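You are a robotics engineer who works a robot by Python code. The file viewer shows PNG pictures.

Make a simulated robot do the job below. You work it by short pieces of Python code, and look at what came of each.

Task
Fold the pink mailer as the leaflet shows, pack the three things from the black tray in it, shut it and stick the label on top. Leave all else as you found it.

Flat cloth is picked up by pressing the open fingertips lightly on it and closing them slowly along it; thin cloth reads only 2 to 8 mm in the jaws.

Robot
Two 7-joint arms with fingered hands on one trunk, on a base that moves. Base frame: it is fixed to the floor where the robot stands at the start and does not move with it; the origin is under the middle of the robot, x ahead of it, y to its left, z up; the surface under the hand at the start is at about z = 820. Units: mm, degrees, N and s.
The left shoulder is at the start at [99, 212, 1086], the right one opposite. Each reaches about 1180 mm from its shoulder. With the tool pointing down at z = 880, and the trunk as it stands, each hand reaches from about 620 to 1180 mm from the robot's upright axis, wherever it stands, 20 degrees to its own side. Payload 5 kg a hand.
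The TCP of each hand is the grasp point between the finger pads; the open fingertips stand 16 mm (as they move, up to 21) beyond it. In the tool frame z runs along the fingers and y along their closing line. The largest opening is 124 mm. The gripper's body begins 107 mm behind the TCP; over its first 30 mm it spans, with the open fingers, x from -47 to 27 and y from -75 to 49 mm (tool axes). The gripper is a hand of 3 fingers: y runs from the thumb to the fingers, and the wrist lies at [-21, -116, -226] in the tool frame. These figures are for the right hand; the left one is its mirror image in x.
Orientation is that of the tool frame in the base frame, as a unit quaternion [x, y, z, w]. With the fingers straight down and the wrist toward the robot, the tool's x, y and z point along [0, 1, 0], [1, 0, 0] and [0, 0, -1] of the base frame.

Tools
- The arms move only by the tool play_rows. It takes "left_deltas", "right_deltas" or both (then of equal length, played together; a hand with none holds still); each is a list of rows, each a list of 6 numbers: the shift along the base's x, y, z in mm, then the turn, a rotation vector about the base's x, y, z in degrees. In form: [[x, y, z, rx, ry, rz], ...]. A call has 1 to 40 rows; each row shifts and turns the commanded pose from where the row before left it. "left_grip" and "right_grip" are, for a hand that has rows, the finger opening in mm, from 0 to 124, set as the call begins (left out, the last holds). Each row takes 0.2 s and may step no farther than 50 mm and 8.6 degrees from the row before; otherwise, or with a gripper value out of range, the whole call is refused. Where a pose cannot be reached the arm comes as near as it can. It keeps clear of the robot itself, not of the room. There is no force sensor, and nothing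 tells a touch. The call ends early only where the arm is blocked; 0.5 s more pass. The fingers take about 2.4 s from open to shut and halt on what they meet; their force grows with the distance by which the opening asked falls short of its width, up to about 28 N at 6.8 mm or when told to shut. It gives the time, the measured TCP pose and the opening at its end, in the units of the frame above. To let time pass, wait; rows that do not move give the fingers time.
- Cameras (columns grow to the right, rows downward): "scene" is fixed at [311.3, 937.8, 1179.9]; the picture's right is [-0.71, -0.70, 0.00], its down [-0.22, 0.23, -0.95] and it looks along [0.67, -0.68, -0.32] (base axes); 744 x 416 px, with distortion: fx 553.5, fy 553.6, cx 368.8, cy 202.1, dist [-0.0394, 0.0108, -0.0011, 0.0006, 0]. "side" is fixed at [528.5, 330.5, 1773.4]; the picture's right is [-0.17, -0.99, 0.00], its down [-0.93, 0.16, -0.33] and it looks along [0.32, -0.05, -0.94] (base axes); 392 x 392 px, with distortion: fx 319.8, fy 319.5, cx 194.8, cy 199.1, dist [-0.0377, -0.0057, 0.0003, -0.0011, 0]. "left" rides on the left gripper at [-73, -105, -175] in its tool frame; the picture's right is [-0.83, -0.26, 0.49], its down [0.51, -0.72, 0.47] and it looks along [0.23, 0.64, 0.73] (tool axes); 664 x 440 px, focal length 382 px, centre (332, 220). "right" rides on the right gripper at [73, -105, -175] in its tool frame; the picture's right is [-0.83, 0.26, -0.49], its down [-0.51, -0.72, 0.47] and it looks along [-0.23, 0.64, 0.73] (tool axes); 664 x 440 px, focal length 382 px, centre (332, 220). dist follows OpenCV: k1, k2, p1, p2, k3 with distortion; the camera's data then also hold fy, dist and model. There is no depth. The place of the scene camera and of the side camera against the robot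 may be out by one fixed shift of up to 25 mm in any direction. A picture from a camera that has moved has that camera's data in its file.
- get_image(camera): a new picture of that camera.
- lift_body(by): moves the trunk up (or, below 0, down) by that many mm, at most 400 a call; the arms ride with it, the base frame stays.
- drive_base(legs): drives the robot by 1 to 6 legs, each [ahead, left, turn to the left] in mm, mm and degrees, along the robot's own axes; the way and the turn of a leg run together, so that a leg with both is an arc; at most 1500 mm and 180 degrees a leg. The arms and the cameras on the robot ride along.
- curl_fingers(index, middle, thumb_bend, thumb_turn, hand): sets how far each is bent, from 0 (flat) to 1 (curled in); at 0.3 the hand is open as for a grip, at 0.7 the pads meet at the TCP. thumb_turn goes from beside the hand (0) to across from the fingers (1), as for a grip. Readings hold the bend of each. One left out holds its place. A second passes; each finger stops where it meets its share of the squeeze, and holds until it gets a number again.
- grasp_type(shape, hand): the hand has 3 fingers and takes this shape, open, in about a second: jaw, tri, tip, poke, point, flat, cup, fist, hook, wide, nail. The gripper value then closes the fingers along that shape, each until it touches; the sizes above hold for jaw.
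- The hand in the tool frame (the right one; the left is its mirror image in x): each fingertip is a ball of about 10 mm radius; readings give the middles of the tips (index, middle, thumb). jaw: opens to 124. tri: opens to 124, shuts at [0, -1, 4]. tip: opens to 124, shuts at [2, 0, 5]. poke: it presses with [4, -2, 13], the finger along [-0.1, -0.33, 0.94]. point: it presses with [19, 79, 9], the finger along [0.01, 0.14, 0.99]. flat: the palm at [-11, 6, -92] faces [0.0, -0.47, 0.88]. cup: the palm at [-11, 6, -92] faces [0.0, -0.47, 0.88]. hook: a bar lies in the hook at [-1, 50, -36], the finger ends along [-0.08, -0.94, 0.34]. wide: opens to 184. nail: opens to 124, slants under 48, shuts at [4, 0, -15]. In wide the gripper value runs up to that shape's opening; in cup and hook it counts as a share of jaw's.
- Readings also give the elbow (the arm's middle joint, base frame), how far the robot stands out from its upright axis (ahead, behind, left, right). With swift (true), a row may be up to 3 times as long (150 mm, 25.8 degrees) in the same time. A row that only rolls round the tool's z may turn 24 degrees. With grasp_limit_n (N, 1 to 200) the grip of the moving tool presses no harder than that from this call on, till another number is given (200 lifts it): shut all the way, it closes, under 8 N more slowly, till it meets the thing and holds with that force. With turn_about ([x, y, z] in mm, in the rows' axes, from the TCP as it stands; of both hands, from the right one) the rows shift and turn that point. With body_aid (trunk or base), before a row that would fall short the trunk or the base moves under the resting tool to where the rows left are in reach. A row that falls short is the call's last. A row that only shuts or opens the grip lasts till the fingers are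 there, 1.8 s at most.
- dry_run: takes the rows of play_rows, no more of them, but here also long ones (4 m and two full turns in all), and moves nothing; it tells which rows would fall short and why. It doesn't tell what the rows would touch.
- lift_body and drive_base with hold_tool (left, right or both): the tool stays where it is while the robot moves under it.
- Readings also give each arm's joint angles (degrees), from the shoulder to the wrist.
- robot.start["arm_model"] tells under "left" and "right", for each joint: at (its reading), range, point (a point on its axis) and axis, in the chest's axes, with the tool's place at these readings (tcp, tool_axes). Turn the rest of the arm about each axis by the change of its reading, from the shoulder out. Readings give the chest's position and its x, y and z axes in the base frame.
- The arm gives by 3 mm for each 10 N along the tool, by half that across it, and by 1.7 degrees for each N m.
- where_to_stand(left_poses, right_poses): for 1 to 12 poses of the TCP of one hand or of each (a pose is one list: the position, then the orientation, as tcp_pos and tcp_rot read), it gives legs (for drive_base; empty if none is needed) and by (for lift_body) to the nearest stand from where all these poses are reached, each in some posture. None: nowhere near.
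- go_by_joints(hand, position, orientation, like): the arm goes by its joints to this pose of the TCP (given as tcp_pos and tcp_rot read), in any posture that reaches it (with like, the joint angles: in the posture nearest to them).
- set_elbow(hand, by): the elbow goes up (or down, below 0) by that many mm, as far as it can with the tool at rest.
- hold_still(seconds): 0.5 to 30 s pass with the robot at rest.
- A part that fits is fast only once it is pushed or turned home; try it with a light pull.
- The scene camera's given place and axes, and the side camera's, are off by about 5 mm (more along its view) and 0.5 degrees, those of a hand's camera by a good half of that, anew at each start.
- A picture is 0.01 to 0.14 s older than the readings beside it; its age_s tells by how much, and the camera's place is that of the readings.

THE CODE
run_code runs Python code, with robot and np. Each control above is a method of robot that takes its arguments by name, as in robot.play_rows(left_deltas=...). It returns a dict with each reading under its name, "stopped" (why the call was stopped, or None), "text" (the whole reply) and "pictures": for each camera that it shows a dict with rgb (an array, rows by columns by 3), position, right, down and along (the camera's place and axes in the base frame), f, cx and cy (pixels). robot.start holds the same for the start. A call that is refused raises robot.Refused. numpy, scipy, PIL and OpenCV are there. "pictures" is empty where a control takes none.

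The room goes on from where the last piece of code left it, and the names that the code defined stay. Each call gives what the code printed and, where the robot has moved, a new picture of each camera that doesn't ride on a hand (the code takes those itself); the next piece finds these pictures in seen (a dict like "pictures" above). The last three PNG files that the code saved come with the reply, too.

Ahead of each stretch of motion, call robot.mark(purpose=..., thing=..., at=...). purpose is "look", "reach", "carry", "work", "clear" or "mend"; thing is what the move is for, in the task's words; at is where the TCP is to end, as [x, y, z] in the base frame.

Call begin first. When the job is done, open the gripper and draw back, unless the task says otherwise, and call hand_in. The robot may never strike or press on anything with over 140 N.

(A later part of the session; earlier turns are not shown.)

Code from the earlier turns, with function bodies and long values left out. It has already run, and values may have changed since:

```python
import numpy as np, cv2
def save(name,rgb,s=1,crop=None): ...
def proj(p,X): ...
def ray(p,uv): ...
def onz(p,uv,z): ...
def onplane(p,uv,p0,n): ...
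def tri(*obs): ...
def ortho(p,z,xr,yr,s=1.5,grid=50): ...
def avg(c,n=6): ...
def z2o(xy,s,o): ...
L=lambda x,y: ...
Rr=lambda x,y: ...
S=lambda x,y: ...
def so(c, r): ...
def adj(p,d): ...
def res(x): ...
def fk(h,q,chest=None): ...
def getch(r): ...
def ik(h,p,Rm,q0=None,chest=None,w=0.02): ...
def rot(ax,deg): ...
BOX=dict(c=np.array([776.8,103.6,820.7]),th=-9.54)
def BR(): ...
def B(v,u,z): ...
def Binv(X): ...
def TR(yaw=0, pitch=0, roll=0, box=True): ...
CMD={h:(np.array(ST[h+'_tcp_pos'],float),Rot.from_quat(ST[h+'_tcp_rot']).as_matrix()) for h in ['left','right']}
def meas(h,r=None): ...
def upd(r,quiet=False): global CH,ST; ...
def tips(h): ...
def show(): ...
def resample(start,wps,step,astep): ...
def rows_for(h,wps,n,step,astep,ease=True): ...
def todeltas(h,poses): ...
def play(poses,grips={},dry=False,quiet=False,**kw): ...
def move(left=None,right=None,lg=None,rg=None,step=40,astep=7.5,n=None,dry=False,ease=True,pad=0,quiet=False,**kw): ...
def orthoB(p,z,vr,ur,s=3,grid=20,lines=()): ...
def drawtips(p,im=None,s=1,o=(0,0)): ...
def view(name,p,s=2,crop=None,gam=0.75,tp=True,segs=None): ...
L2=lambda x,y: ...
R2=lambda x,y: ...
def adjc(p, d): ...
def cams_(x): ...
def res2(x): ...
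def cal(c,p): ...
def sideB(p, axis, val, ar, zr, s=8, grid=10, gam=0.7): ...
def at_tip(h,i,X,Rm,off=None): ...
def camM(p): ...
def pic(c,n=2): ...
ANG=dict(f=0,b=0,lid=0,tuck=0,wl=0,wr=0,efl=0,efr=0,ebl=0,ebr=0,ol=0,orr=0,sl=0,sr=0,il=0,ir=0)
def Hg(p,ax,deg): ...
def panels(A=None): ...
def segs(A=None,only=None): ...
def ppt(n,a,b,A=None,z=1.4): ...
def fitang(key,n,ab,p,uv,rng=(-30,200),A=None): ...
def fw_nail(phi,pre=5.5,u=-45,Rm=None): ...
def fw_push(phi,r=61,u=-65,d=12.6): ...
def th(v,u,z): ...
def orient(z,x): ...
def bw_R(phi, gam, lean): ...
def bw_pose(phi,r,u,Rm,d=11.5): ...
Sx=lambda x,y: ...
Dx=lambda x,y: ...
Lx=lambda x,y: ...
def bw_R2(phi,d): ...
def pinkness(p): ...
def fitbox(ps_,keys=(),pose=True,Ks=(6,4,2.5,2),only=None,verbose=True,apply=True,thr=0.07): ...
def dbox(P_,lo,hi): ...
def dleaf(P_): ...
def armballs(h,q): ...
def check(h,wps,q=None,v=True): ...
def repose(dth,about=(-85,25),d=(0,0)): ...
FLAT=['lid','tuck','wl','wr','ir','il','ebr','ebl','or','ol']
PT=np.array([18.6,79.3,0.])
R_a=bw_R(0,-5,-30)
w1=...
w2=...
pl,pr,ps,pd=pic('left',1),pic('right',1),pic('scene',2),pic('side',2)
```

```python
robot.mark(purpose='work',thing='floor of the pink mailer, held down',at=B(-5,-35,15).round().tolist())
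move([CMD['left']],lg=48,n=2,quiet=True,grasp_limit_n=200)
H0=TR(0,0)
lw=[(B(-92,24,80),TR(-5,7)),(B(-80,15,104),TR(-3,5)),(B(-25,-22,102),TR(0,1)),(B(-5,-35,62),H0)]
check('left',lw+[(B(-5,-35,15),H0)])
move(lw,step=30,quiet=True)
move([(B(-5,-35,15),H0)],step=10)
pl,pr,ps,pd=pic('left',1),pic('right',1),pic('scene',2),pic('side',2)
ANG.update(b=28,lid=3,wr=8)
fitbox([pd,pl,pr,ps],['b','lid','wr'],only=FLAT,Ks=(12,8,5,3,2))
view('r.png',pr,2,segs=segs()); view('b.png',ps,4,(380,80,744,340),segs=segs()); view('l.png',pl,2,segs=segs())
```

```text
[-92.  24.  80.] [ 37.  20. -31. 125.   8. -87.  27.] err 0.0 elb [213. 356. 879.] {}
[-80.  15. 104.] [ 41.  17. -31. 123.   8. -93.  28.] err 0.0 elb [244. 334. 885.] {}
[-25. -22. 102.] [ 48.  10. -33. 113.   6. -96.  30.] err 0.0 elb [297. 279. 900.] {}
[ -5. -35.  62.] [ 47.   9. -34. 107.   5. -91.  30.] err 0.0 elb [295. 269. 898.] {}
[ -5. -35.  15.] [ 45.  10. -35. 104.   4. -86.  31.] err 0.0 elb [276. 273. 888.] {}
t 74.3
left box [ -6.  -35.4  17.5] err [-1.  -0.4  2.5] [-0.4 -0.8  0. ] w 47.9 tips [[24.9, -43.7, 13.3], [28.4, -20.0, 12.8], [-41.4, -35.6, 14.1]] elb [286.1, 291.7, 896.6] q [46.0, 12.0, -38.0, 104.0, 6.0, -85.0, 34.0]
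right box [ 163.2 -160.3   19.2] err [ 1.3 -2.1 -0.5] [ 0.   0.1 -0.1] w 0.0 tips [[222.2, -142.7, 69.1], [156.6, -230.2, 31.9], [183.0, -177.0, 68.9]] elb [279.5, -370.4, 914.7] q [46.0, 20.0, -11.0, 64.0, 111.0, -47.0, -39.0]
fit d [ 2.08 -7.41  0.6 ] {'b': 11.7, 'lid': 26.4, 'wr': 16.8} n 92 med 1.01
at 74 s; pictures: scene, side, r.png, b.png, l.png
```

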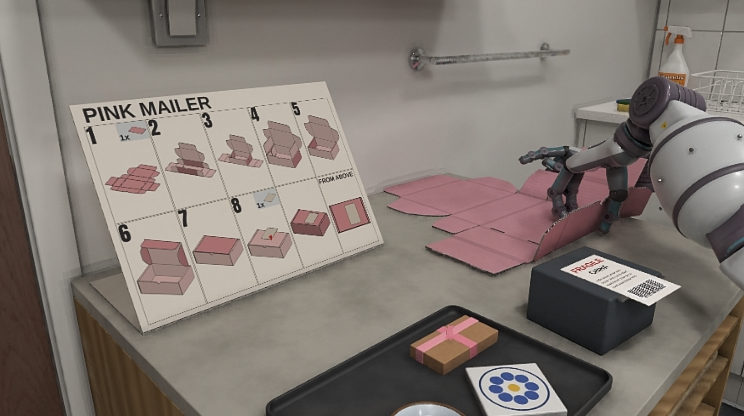

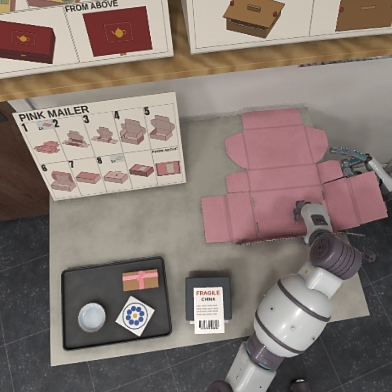

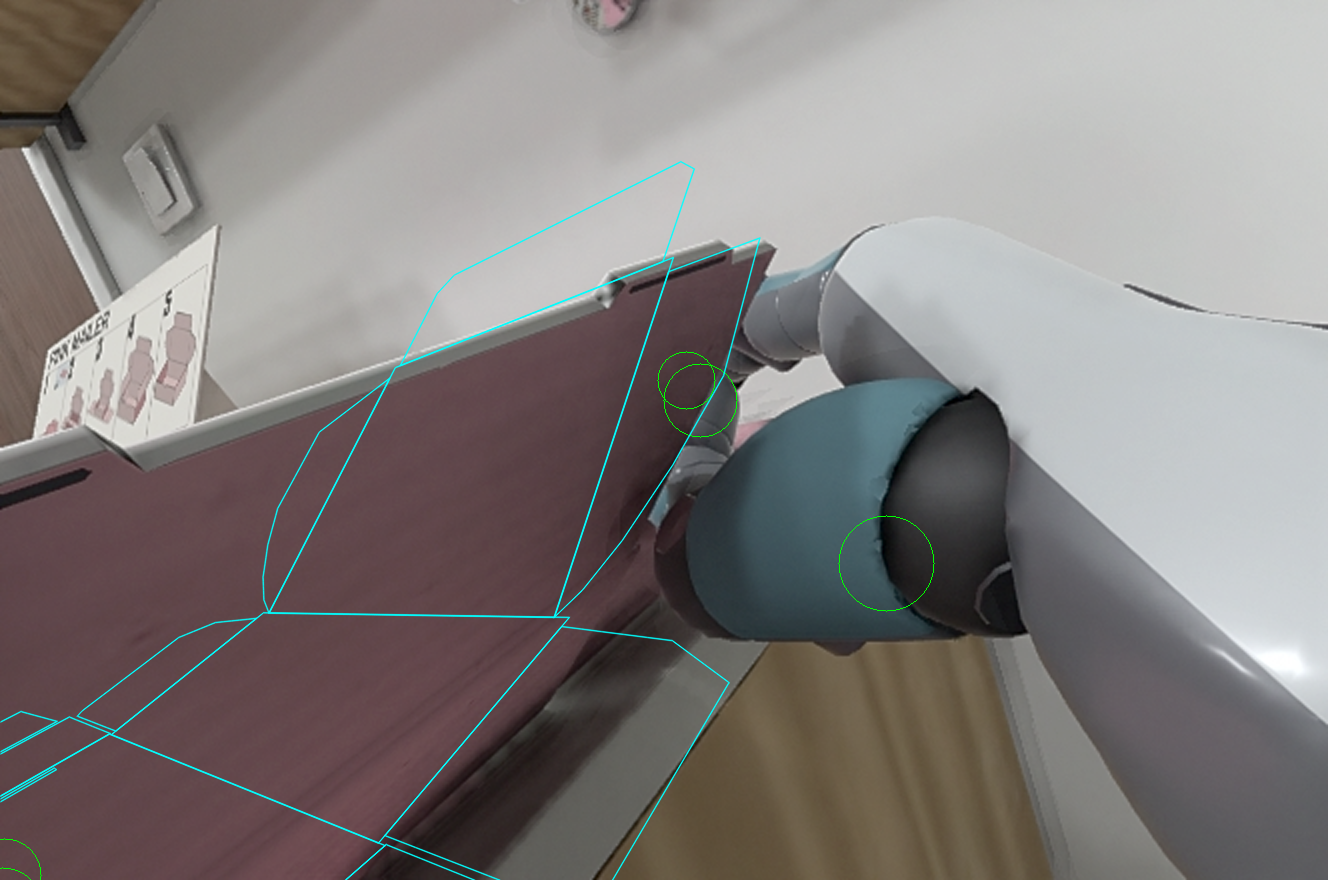

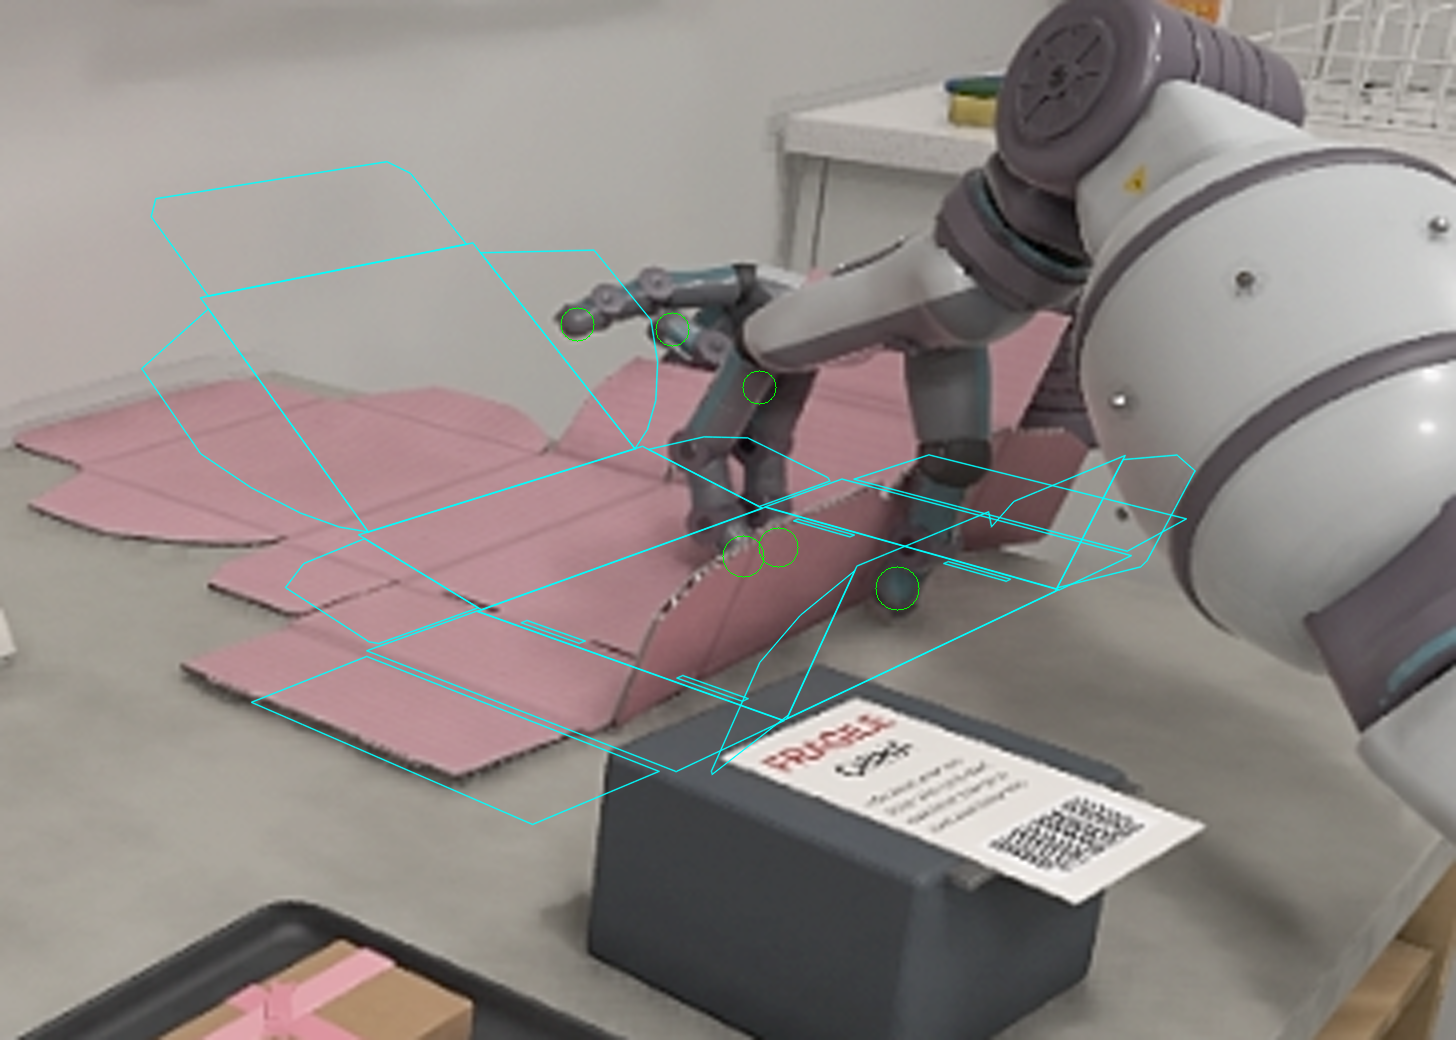

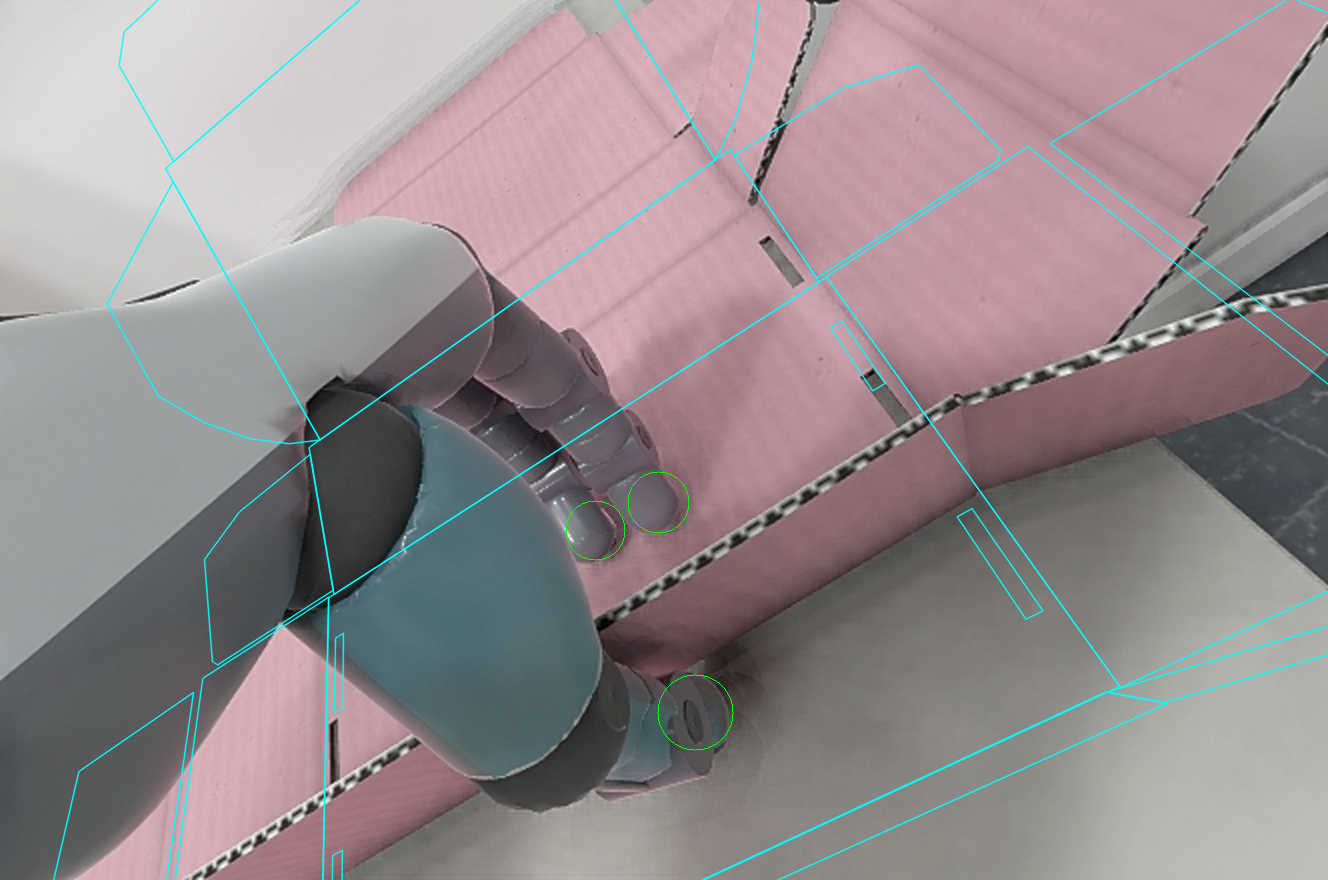

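```python
a=onz(pl,z2o((781,262),2,(0,0)),821.6); b=onz(pl,z2o((885,398),2,(0,0)),821.6); print(a,b,np.linalg.norm(a-b))
d=a-b; BOX['th']=np.degrees(np.arctan2(d[1],d[0])); BOX['c']=np.r_[((a+b)/2+BR()@[0,112.65,0])[:2],820.]
ANG.update(b=0,lid=0,wr=0,orr=35,ebr=35,f=73); print(BOX)
fitbox([pd,pl],['orr','ebr','f'],only=FLAT+['f'],Ks=(12,8,5,3,2)); print(BOX); show()
view('a.png',pd,5,(140,80,392,320),segs=segs()); view('b.png',ps,4,(380,80,744,340),segs=segs()); view('l.png',pl,2,segs=segs())
print(B(373,103,0),B(373,-103,0),B(245,-174,0))
```

```text
[ 797.38 -115.22  821.6 ] [ 720.25 -109.95  821.6 ] 77.3131736960825
{'c': array([766.49,  -0.2 , 820.  ]), 'th': np.float64(-3.903693344535058)}
fit d [-2.18 -0.8   0.11] {'orr': 39.3, 'ebr': 37.5, 'f': 74.1} n 322 med 0.78
{'c': array([764.31,  -1.  , 820.  ]), 'th': np.float64(-3.7919521598801578)}
t 74.3
left box [-62.  -26.3  17.5] err [-1.  -0.4  2.5] [-0.4 -0.8  0. ] w 47.9 tips [[-31.7, -36.3, 13.3], [-26.8, -12.8, 12.8], [-97.4, -24.4, 14.1]] elb [286.1, 291.7, 896.6] q [46.0, 12.0, -38.0, 104.0, 6.0, -85.0, 34.0]
right box [  99.9 -160.4   19.2] err [ 1.2 -2.1 -0.5] [ 0.   0.1 -0.1] w 0.0 tips [[159.8, -146.2, 69.1], [89.4, -229.8, 31.9], [118.7, -178.2, 68.9]] elb [279.5, -370.4, 914.7] q [46.0, 20.0, -11.0, 64.0, 111.0, -47.0, -39.0]
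[1143.3    77.11  820.  ] [1129.68 -128.44  820.  ] [ 997.26 -190.82  820.  ]
at 74 s; pictures: a.png, b.png, l.png
```

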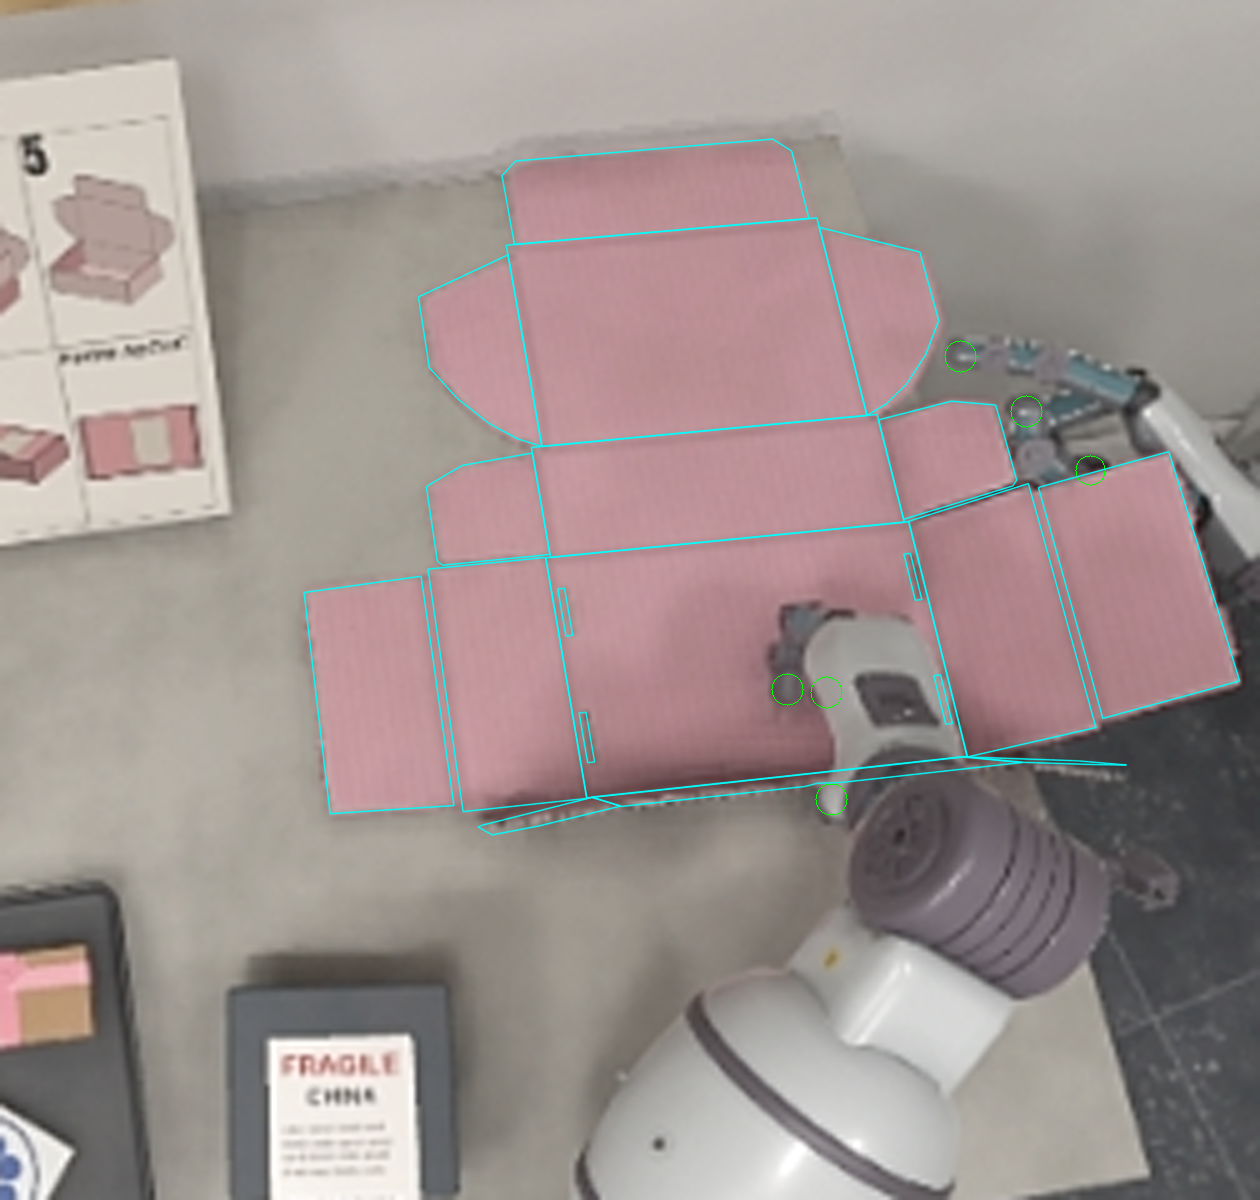

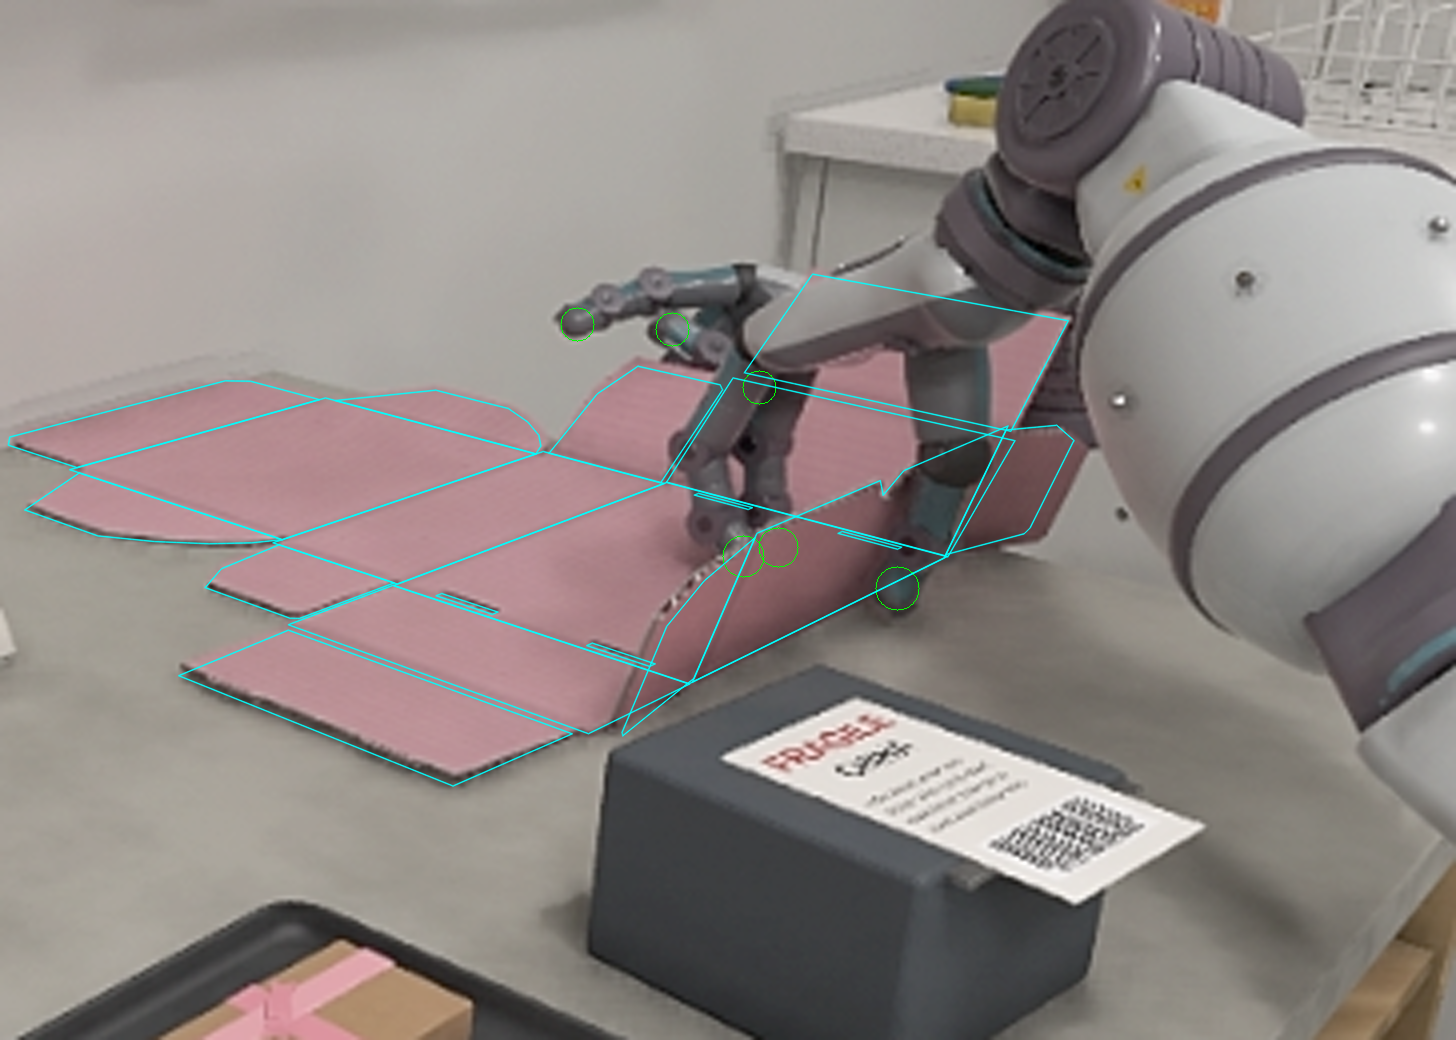

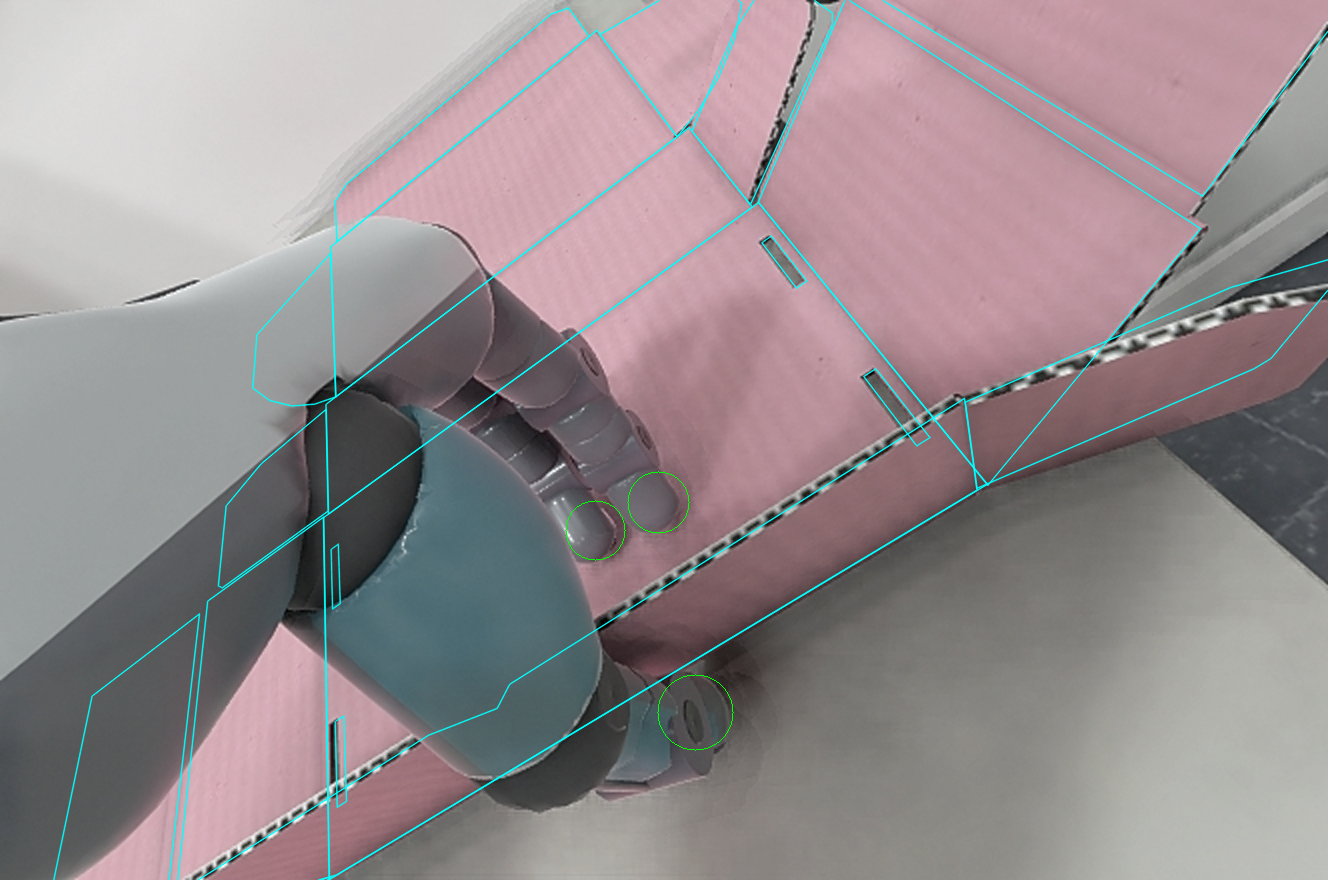

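```python
R_a=bw_R(0,-5,-30)
tp=at_tip('right',0,(195,-240,35),R_a,off=PT)
robot.mark(purpose='mend',thing='pink mailer, right hand out from under the side flap',at=tp[0].round().tolist())
move(None,[at_tip('right',0,(180,-180,55),bw_R(18,4,-25),off=PT),tp],step=22)
pl,pr,ps,pd=pic('left',1),pic('right',1),pic('scene',2),pic('side',2)
ANG.update(orr=12,ebr=12,efr=-14)
fitbox([pd,pl,pr],['orr','ebr','efr'],only=FLAT+['efr'],Ks=(16,10,5,3,2)); print(BOX)
view('r.png',pr,2,segs=segs()); view('b.png',ps,4,(380,80,744,340),segs=segs()); view('l.png',pl,2,segs=segs())
```

```text
t 76.6
left box [-62.3 -25.8  18.3] err [-1.3  0.1  3.3] [-0.4 -0.5 -0. ] w 49.1 tips [[-30.1, -36.4, 14.1], [-27.2, -12.4, 13.4], [-97.8, -23.9, 15.1]] elb [285.8, 292.4, 896.7] q [46.0, 12.0, -38.0, 104.0, 6.0, -85.0, 34.0]
right box [ 117.7 -241.6   20.1] err [2.5 0.7 1.2] [-0.1 -0.1 -0.1] w 0.0 tips [[195.4, -239.5, 35.8], [102.3, -307.5, 42.8], [152.9, -262.9, 57.0]] elb [279.8, -471.1, 977.2] q [50.0, 35.0, -26.0, 69.0, 95.0, -38.0, 10.0]
fit d [-0.3   0.26 -0.08] {'orr': 22.5, 'ebr': 19.5, 'efr': -9.9} n 436 med 0.87
{'c': array([764.  ,  -0.74, 820.  ]), 'th': np.float64(-3.8765602992293)}
at 77 s; pictures: scene, side, r.png, b.png, l.png
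```

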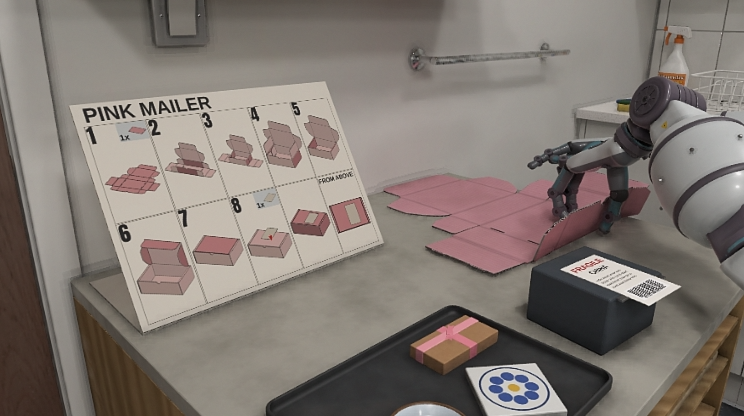

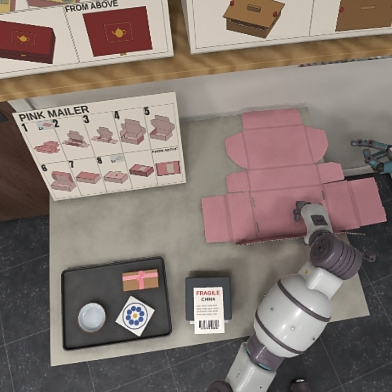

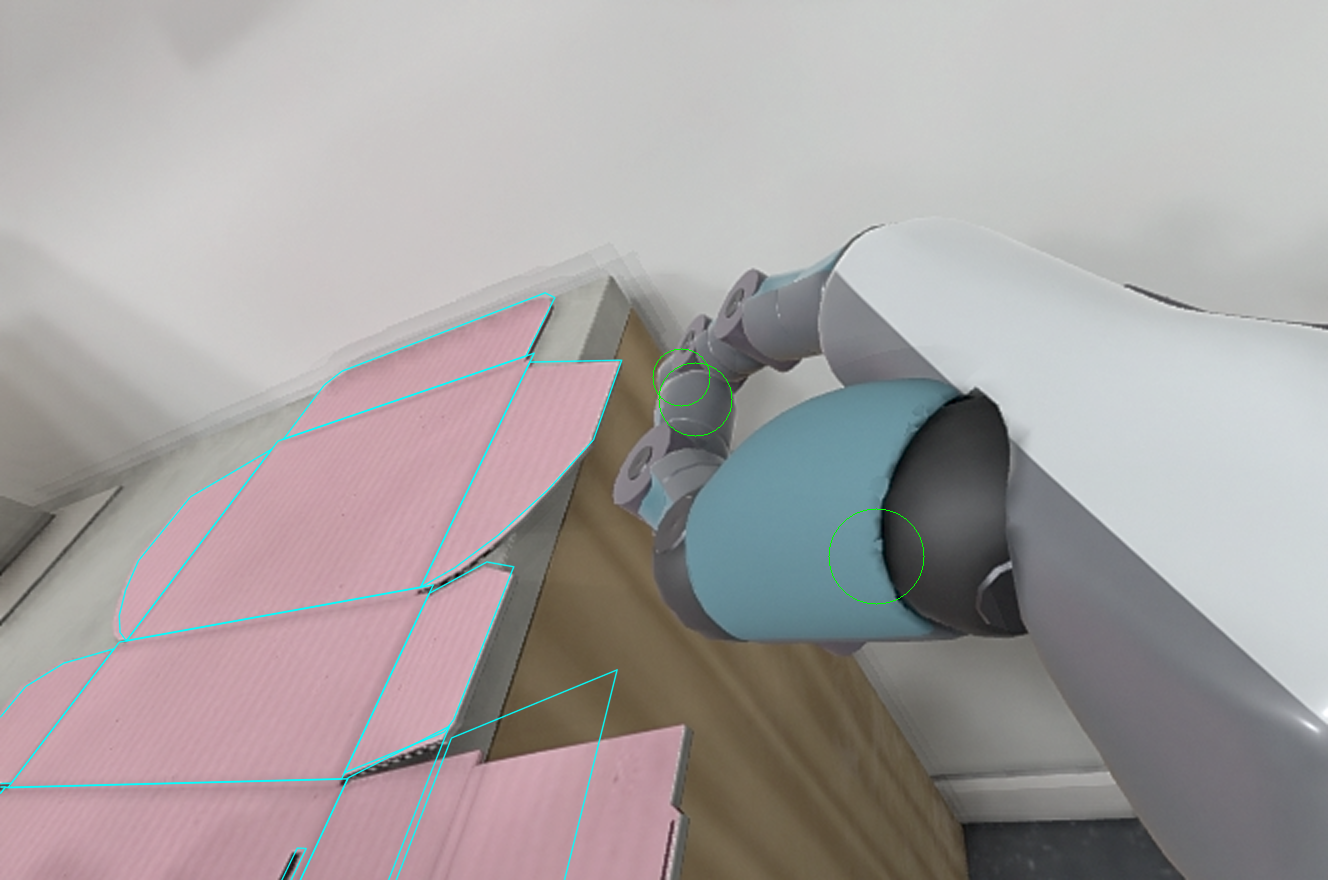

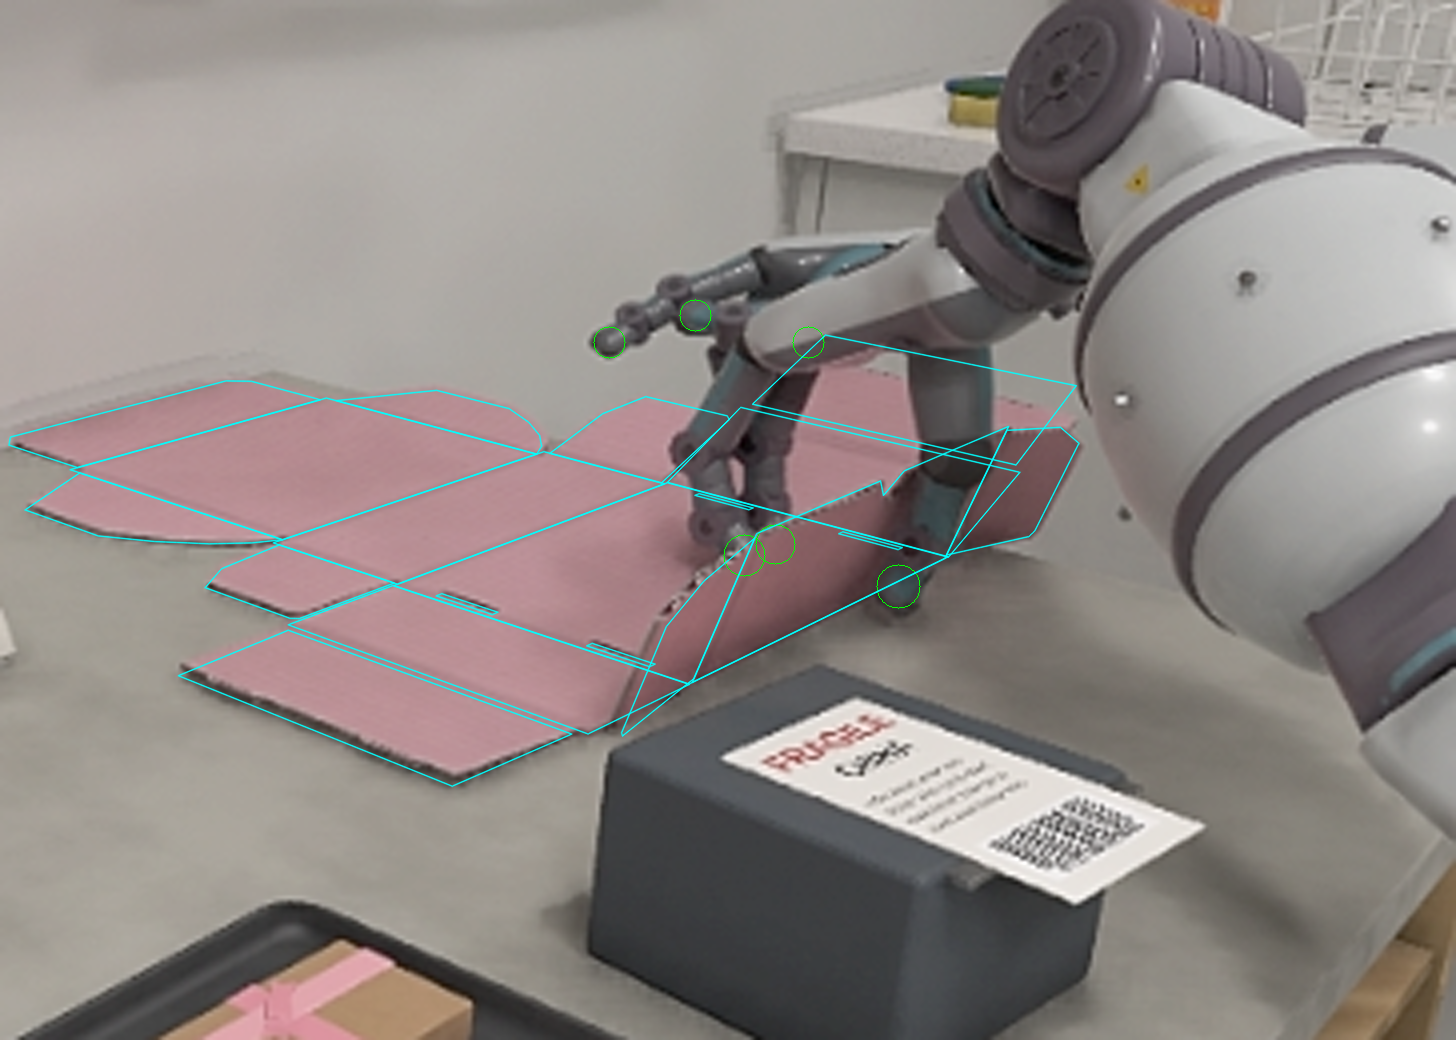

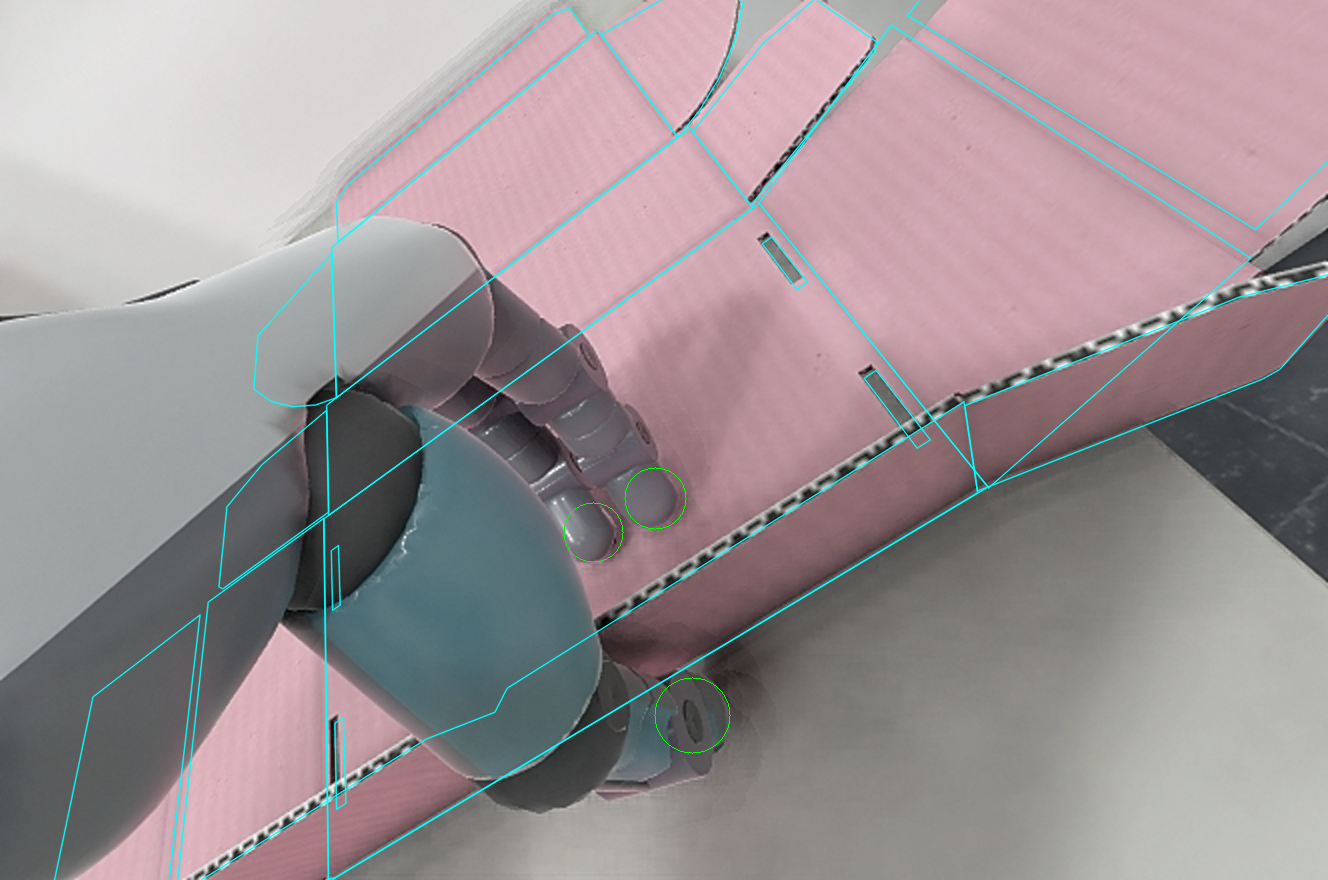

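```python
print(fitang('orr','ir',(71,-274.6),pr,z2o((685,725),2,(0,0))),fitang('orr','or',(78.3,-194.7),pr,z2o((479,751),2,(0,0))))
```

```text
(np.float64(15.0), np.float64(6.0)) (np.float64(14.0), np.float64(4.2))
at 77 s; pictures: none, as the robot has not moved
```

```python
ANG.update(orr=14.5)
HP=TR(0,8)
robot.mark(purpose='mend',thing='front wall of the pink mailer, to slide the blank',at=B(-88,-25,47).round().tolist())
move([(B(-66,-25,28),TR(0,2)),(B(-88,-25,47),HP)],lg=0,n=5,pad=2,grasp_limit_n=15,quiet=True)
shift=np.array([703,-42,820.])-BOX['c']
robot.mark(purpose='mend',thing='pink mailer, slid to the table edge',at=(CMD['left'][0]+shift).round().tolist())
move([(CMD['left'][0]+shift,rot([0,0,1],-5)@HP)],[(CMD['right'][0]+[-15,-25,0],CMD['right'][1])],n=7)
BOX['c']=BOX['c']+shift
pl,pr,ps,pd=pic('left',1),pic('right',1),pic('scene',2),pic('side',2)
fitbox([pd,pl,pr],['f'],only=['lid','tuck','wl','wr','il','ol','ebl','ebr','f'],Ks=(16,10,5,3,2)); print(BOX)
view('r.png',pr,2,segs=segs()); view('a.png',pd,5,(140,100,392,340),segs=segs())
```

```text
t 81.2
left box [-144.4  -70.5   46.8] err [ 1.7 -0.2 -0.2] [-0.1 -0.   0.2] w 0.6 tips [[-138.7, -79.8, 42.5], [-137.2, -55.4, 42.4], [-157.0, -70.9, 42.1]] elb [232.0, 297.5, 873.1] q [40.0, 13.0, -44.0, 118.0, -4.0, -87.0, 38.0]
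right box [ 105.  -267.7   20.2] err [2.4 0.7 1.3] [-0.1 -0.  -0.2] w 0.0 tips [[182.7, -265.6, 35.8], [89.6, -333.5, 42.9], [140.2, -289.0, 57.1]] elb [260.4, -486.6, 975.7] q [48.0, 37.0, -24.0, 71.0, 96.0, -39.0, 9.0]
fit d [ 0.34 -0.81  0.32] {'f': 71.5} n 406 med 0.98
{'c': array([703.34, -42.81, 820.  ]), 'th': np.float64(-3.5596698798905546)}
at 81 s; pictures: scene, side, r.png, a.png
```

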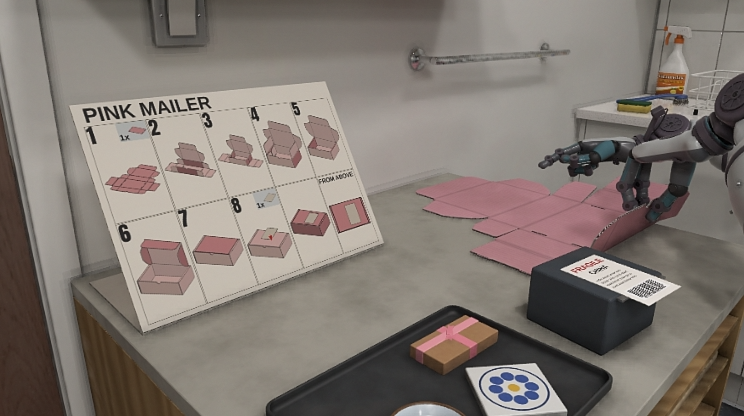

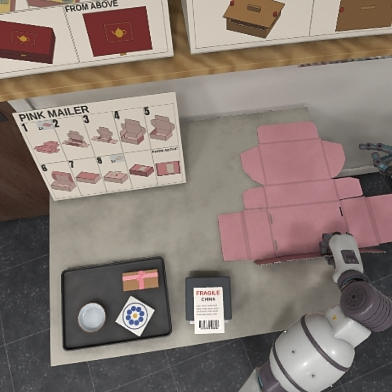

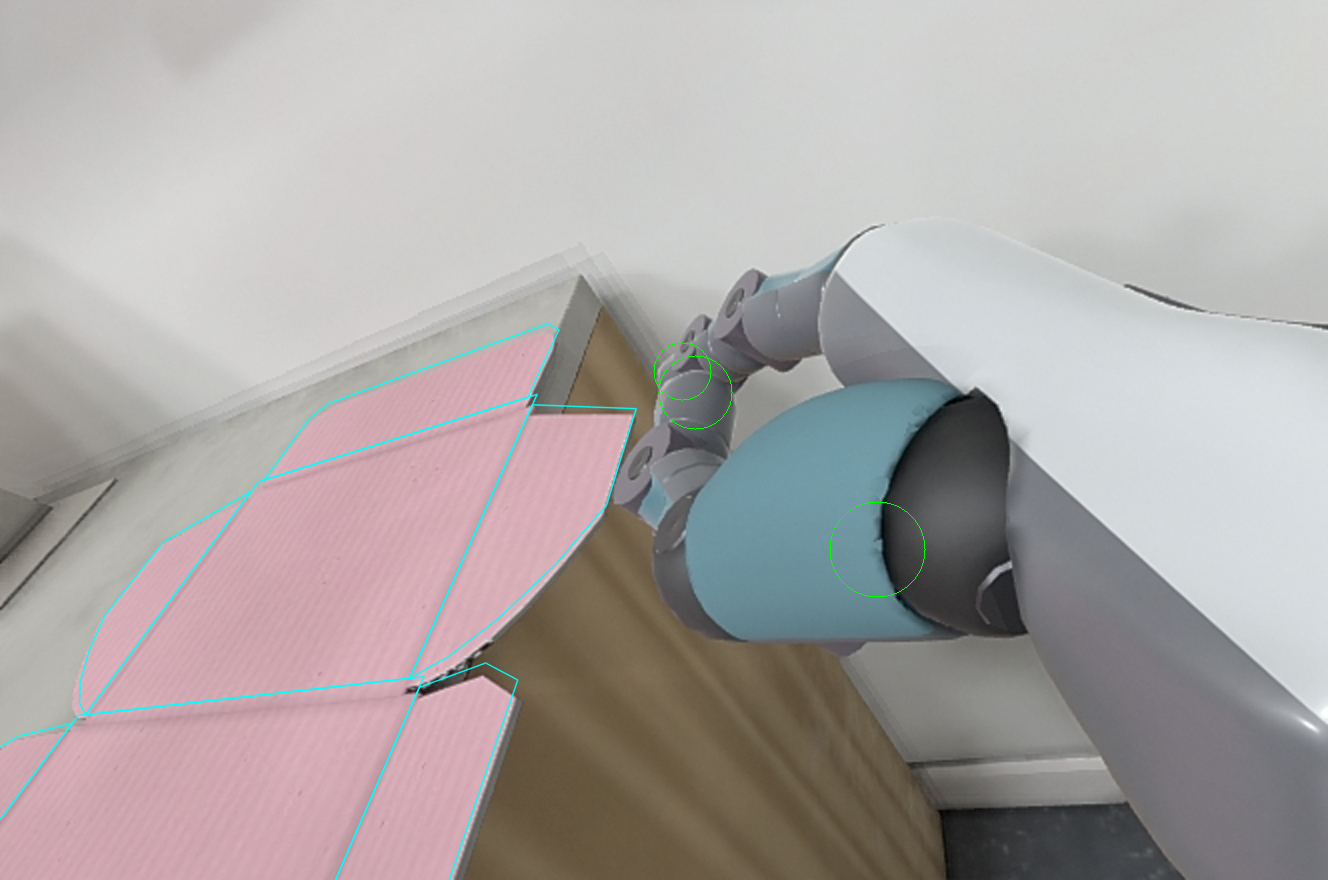

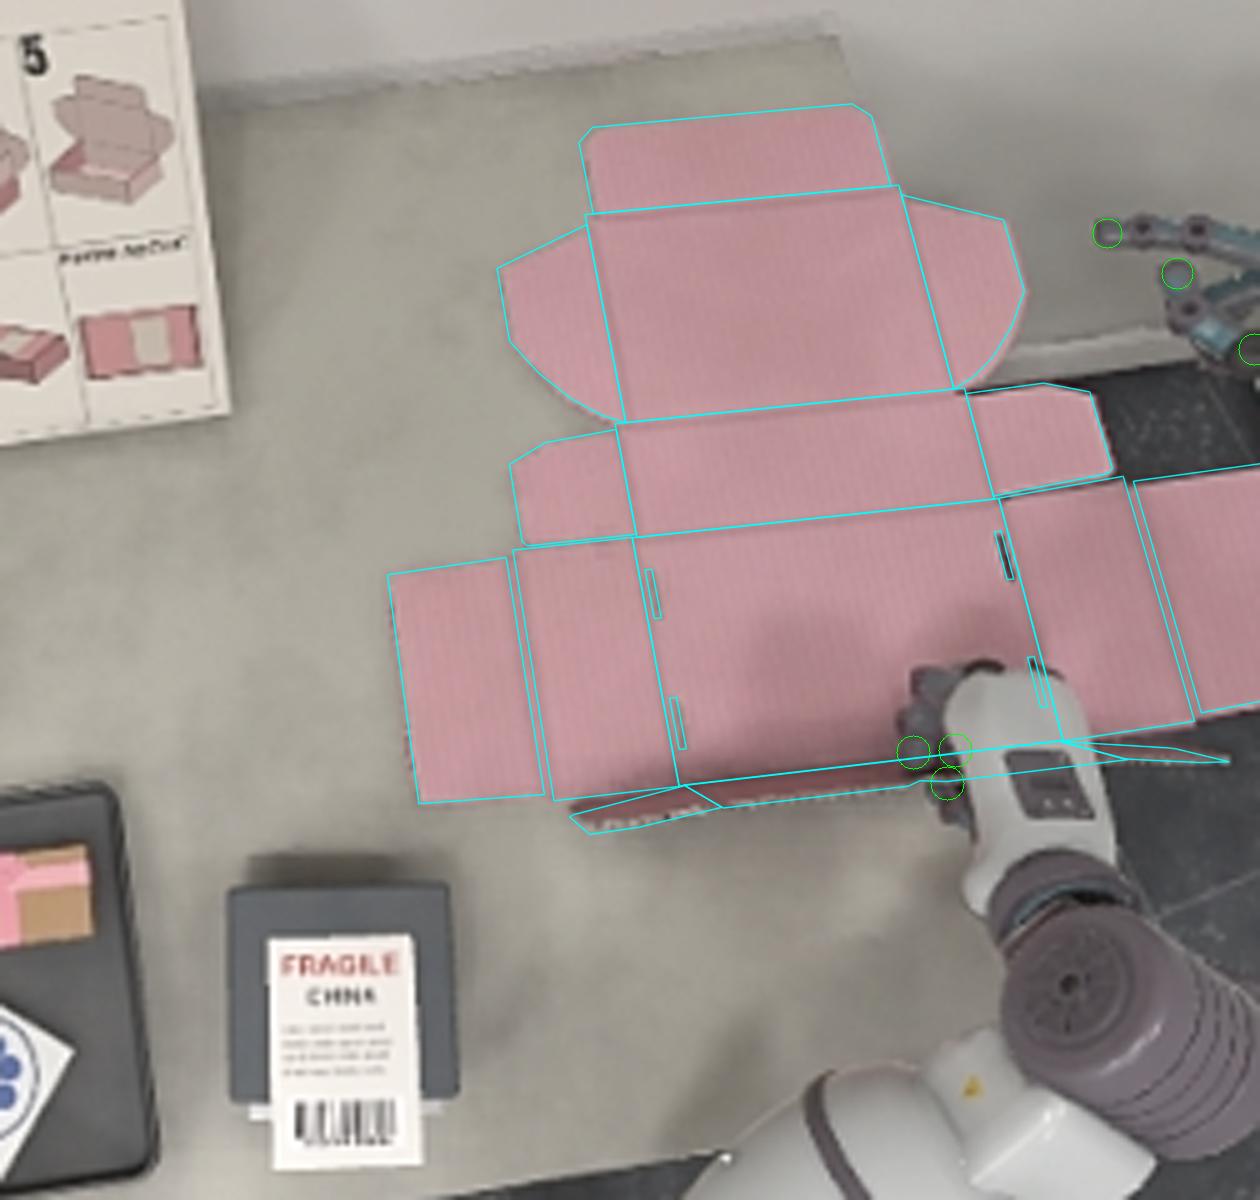

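```python
BOX['c']=B(-1,0,0); ANG['f']=73
robot.mark(purpose='reach',thing='floor of the pink mailer, held down',at=B(-3,-25,15).round().tolist())
move([CMD['left']],lg=52,n=2,quiet=True,grasp_limit_n=200)
H0=TR(0,0)
lw=[(B(-94,-25,85),TR(-4,7)),(B(-88,-25,110),TR(-3,5)),(B(-25,-25,110),TR(0,1)),(B(-3,-25,85),H0),(B(-3,-25,30),H0)]
R_a=bw_R(0,-5,-24)
w1=[at_tip('right',0,(245,-205,5),R_a,off=PT),at_tip('right',0,(245,-188,-30),R_a,off=PT),at_tip('right',0,(245,-150,-32),R_a,off=PT)]
check('left',lw[-2:]); check('right',w1)
move(lw,w1,step=30,quiet=True)
move([(B(-3,-25,14.5),H0)],step=7)
pl,pr,ps,pd=pic('left',1),pic('right',1),pic('scene',2),pic('side',2)
view('r.png',pr,2,segs=segs()); view('l.png',pl,2,segs=segs())
```

```text
[ -3. -25.  85.] [ 51.   6. -39. 105.   2. -95.  37.] err 0.0 elb [319. 240. 911.] {}
[ -3. -25.  30.] [ 48.   7. -40. 102.   1. -89.  38.] err 0.0 elb [297. 248. 897.] {}
[ 165. -206.  -12.] [ 47.  31. -20.  64. 103. -41.  -1.] err 0.0 elb [ 271. -446.  952.] {}
[ 165. -189.  -47.] [ 47.  28. -19.  59. 104. -41.  -6.] err 0.0 elb [ 277. -423.  941.] {}
[ 165. -151.  -49.] [ 47.  26. -21.  61. 102. -38.  -4.] err 0.0 elb [ 278. -411.  935.] {}
t 86.2
left box [ -1.8 -24.4  19. ] err [1.2 0.6 4.5] [-0.3 -0.2 -0. ] w 52.8 tips [[33.9, -32.1, 13.6], [33.1, -9.2, 15.8], [-38.3, -24.6, 16.2]] elb [330.2, 296.3, 924.2] q [53.0, 13.0, -49.0, 102.0, 7.0, -87.0, 47.0]
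right box [ 167.2 -150.6  -49.9] err [ 1.9  0.1 -0.9] [-0.2  0.1 -0.3] w 0.0 tips [[244.8, -150.3, -33.6], [151.5, -218.3, -34.1], [202.1, -175.6, -15.2]] elb [280.7, -415.0, 936.0] q [47.0, 26.0, -22.0, 61.0, 102.0, -38.0, -3.0]
at 86 s; pictures: scene, side, r.png, l.png
```

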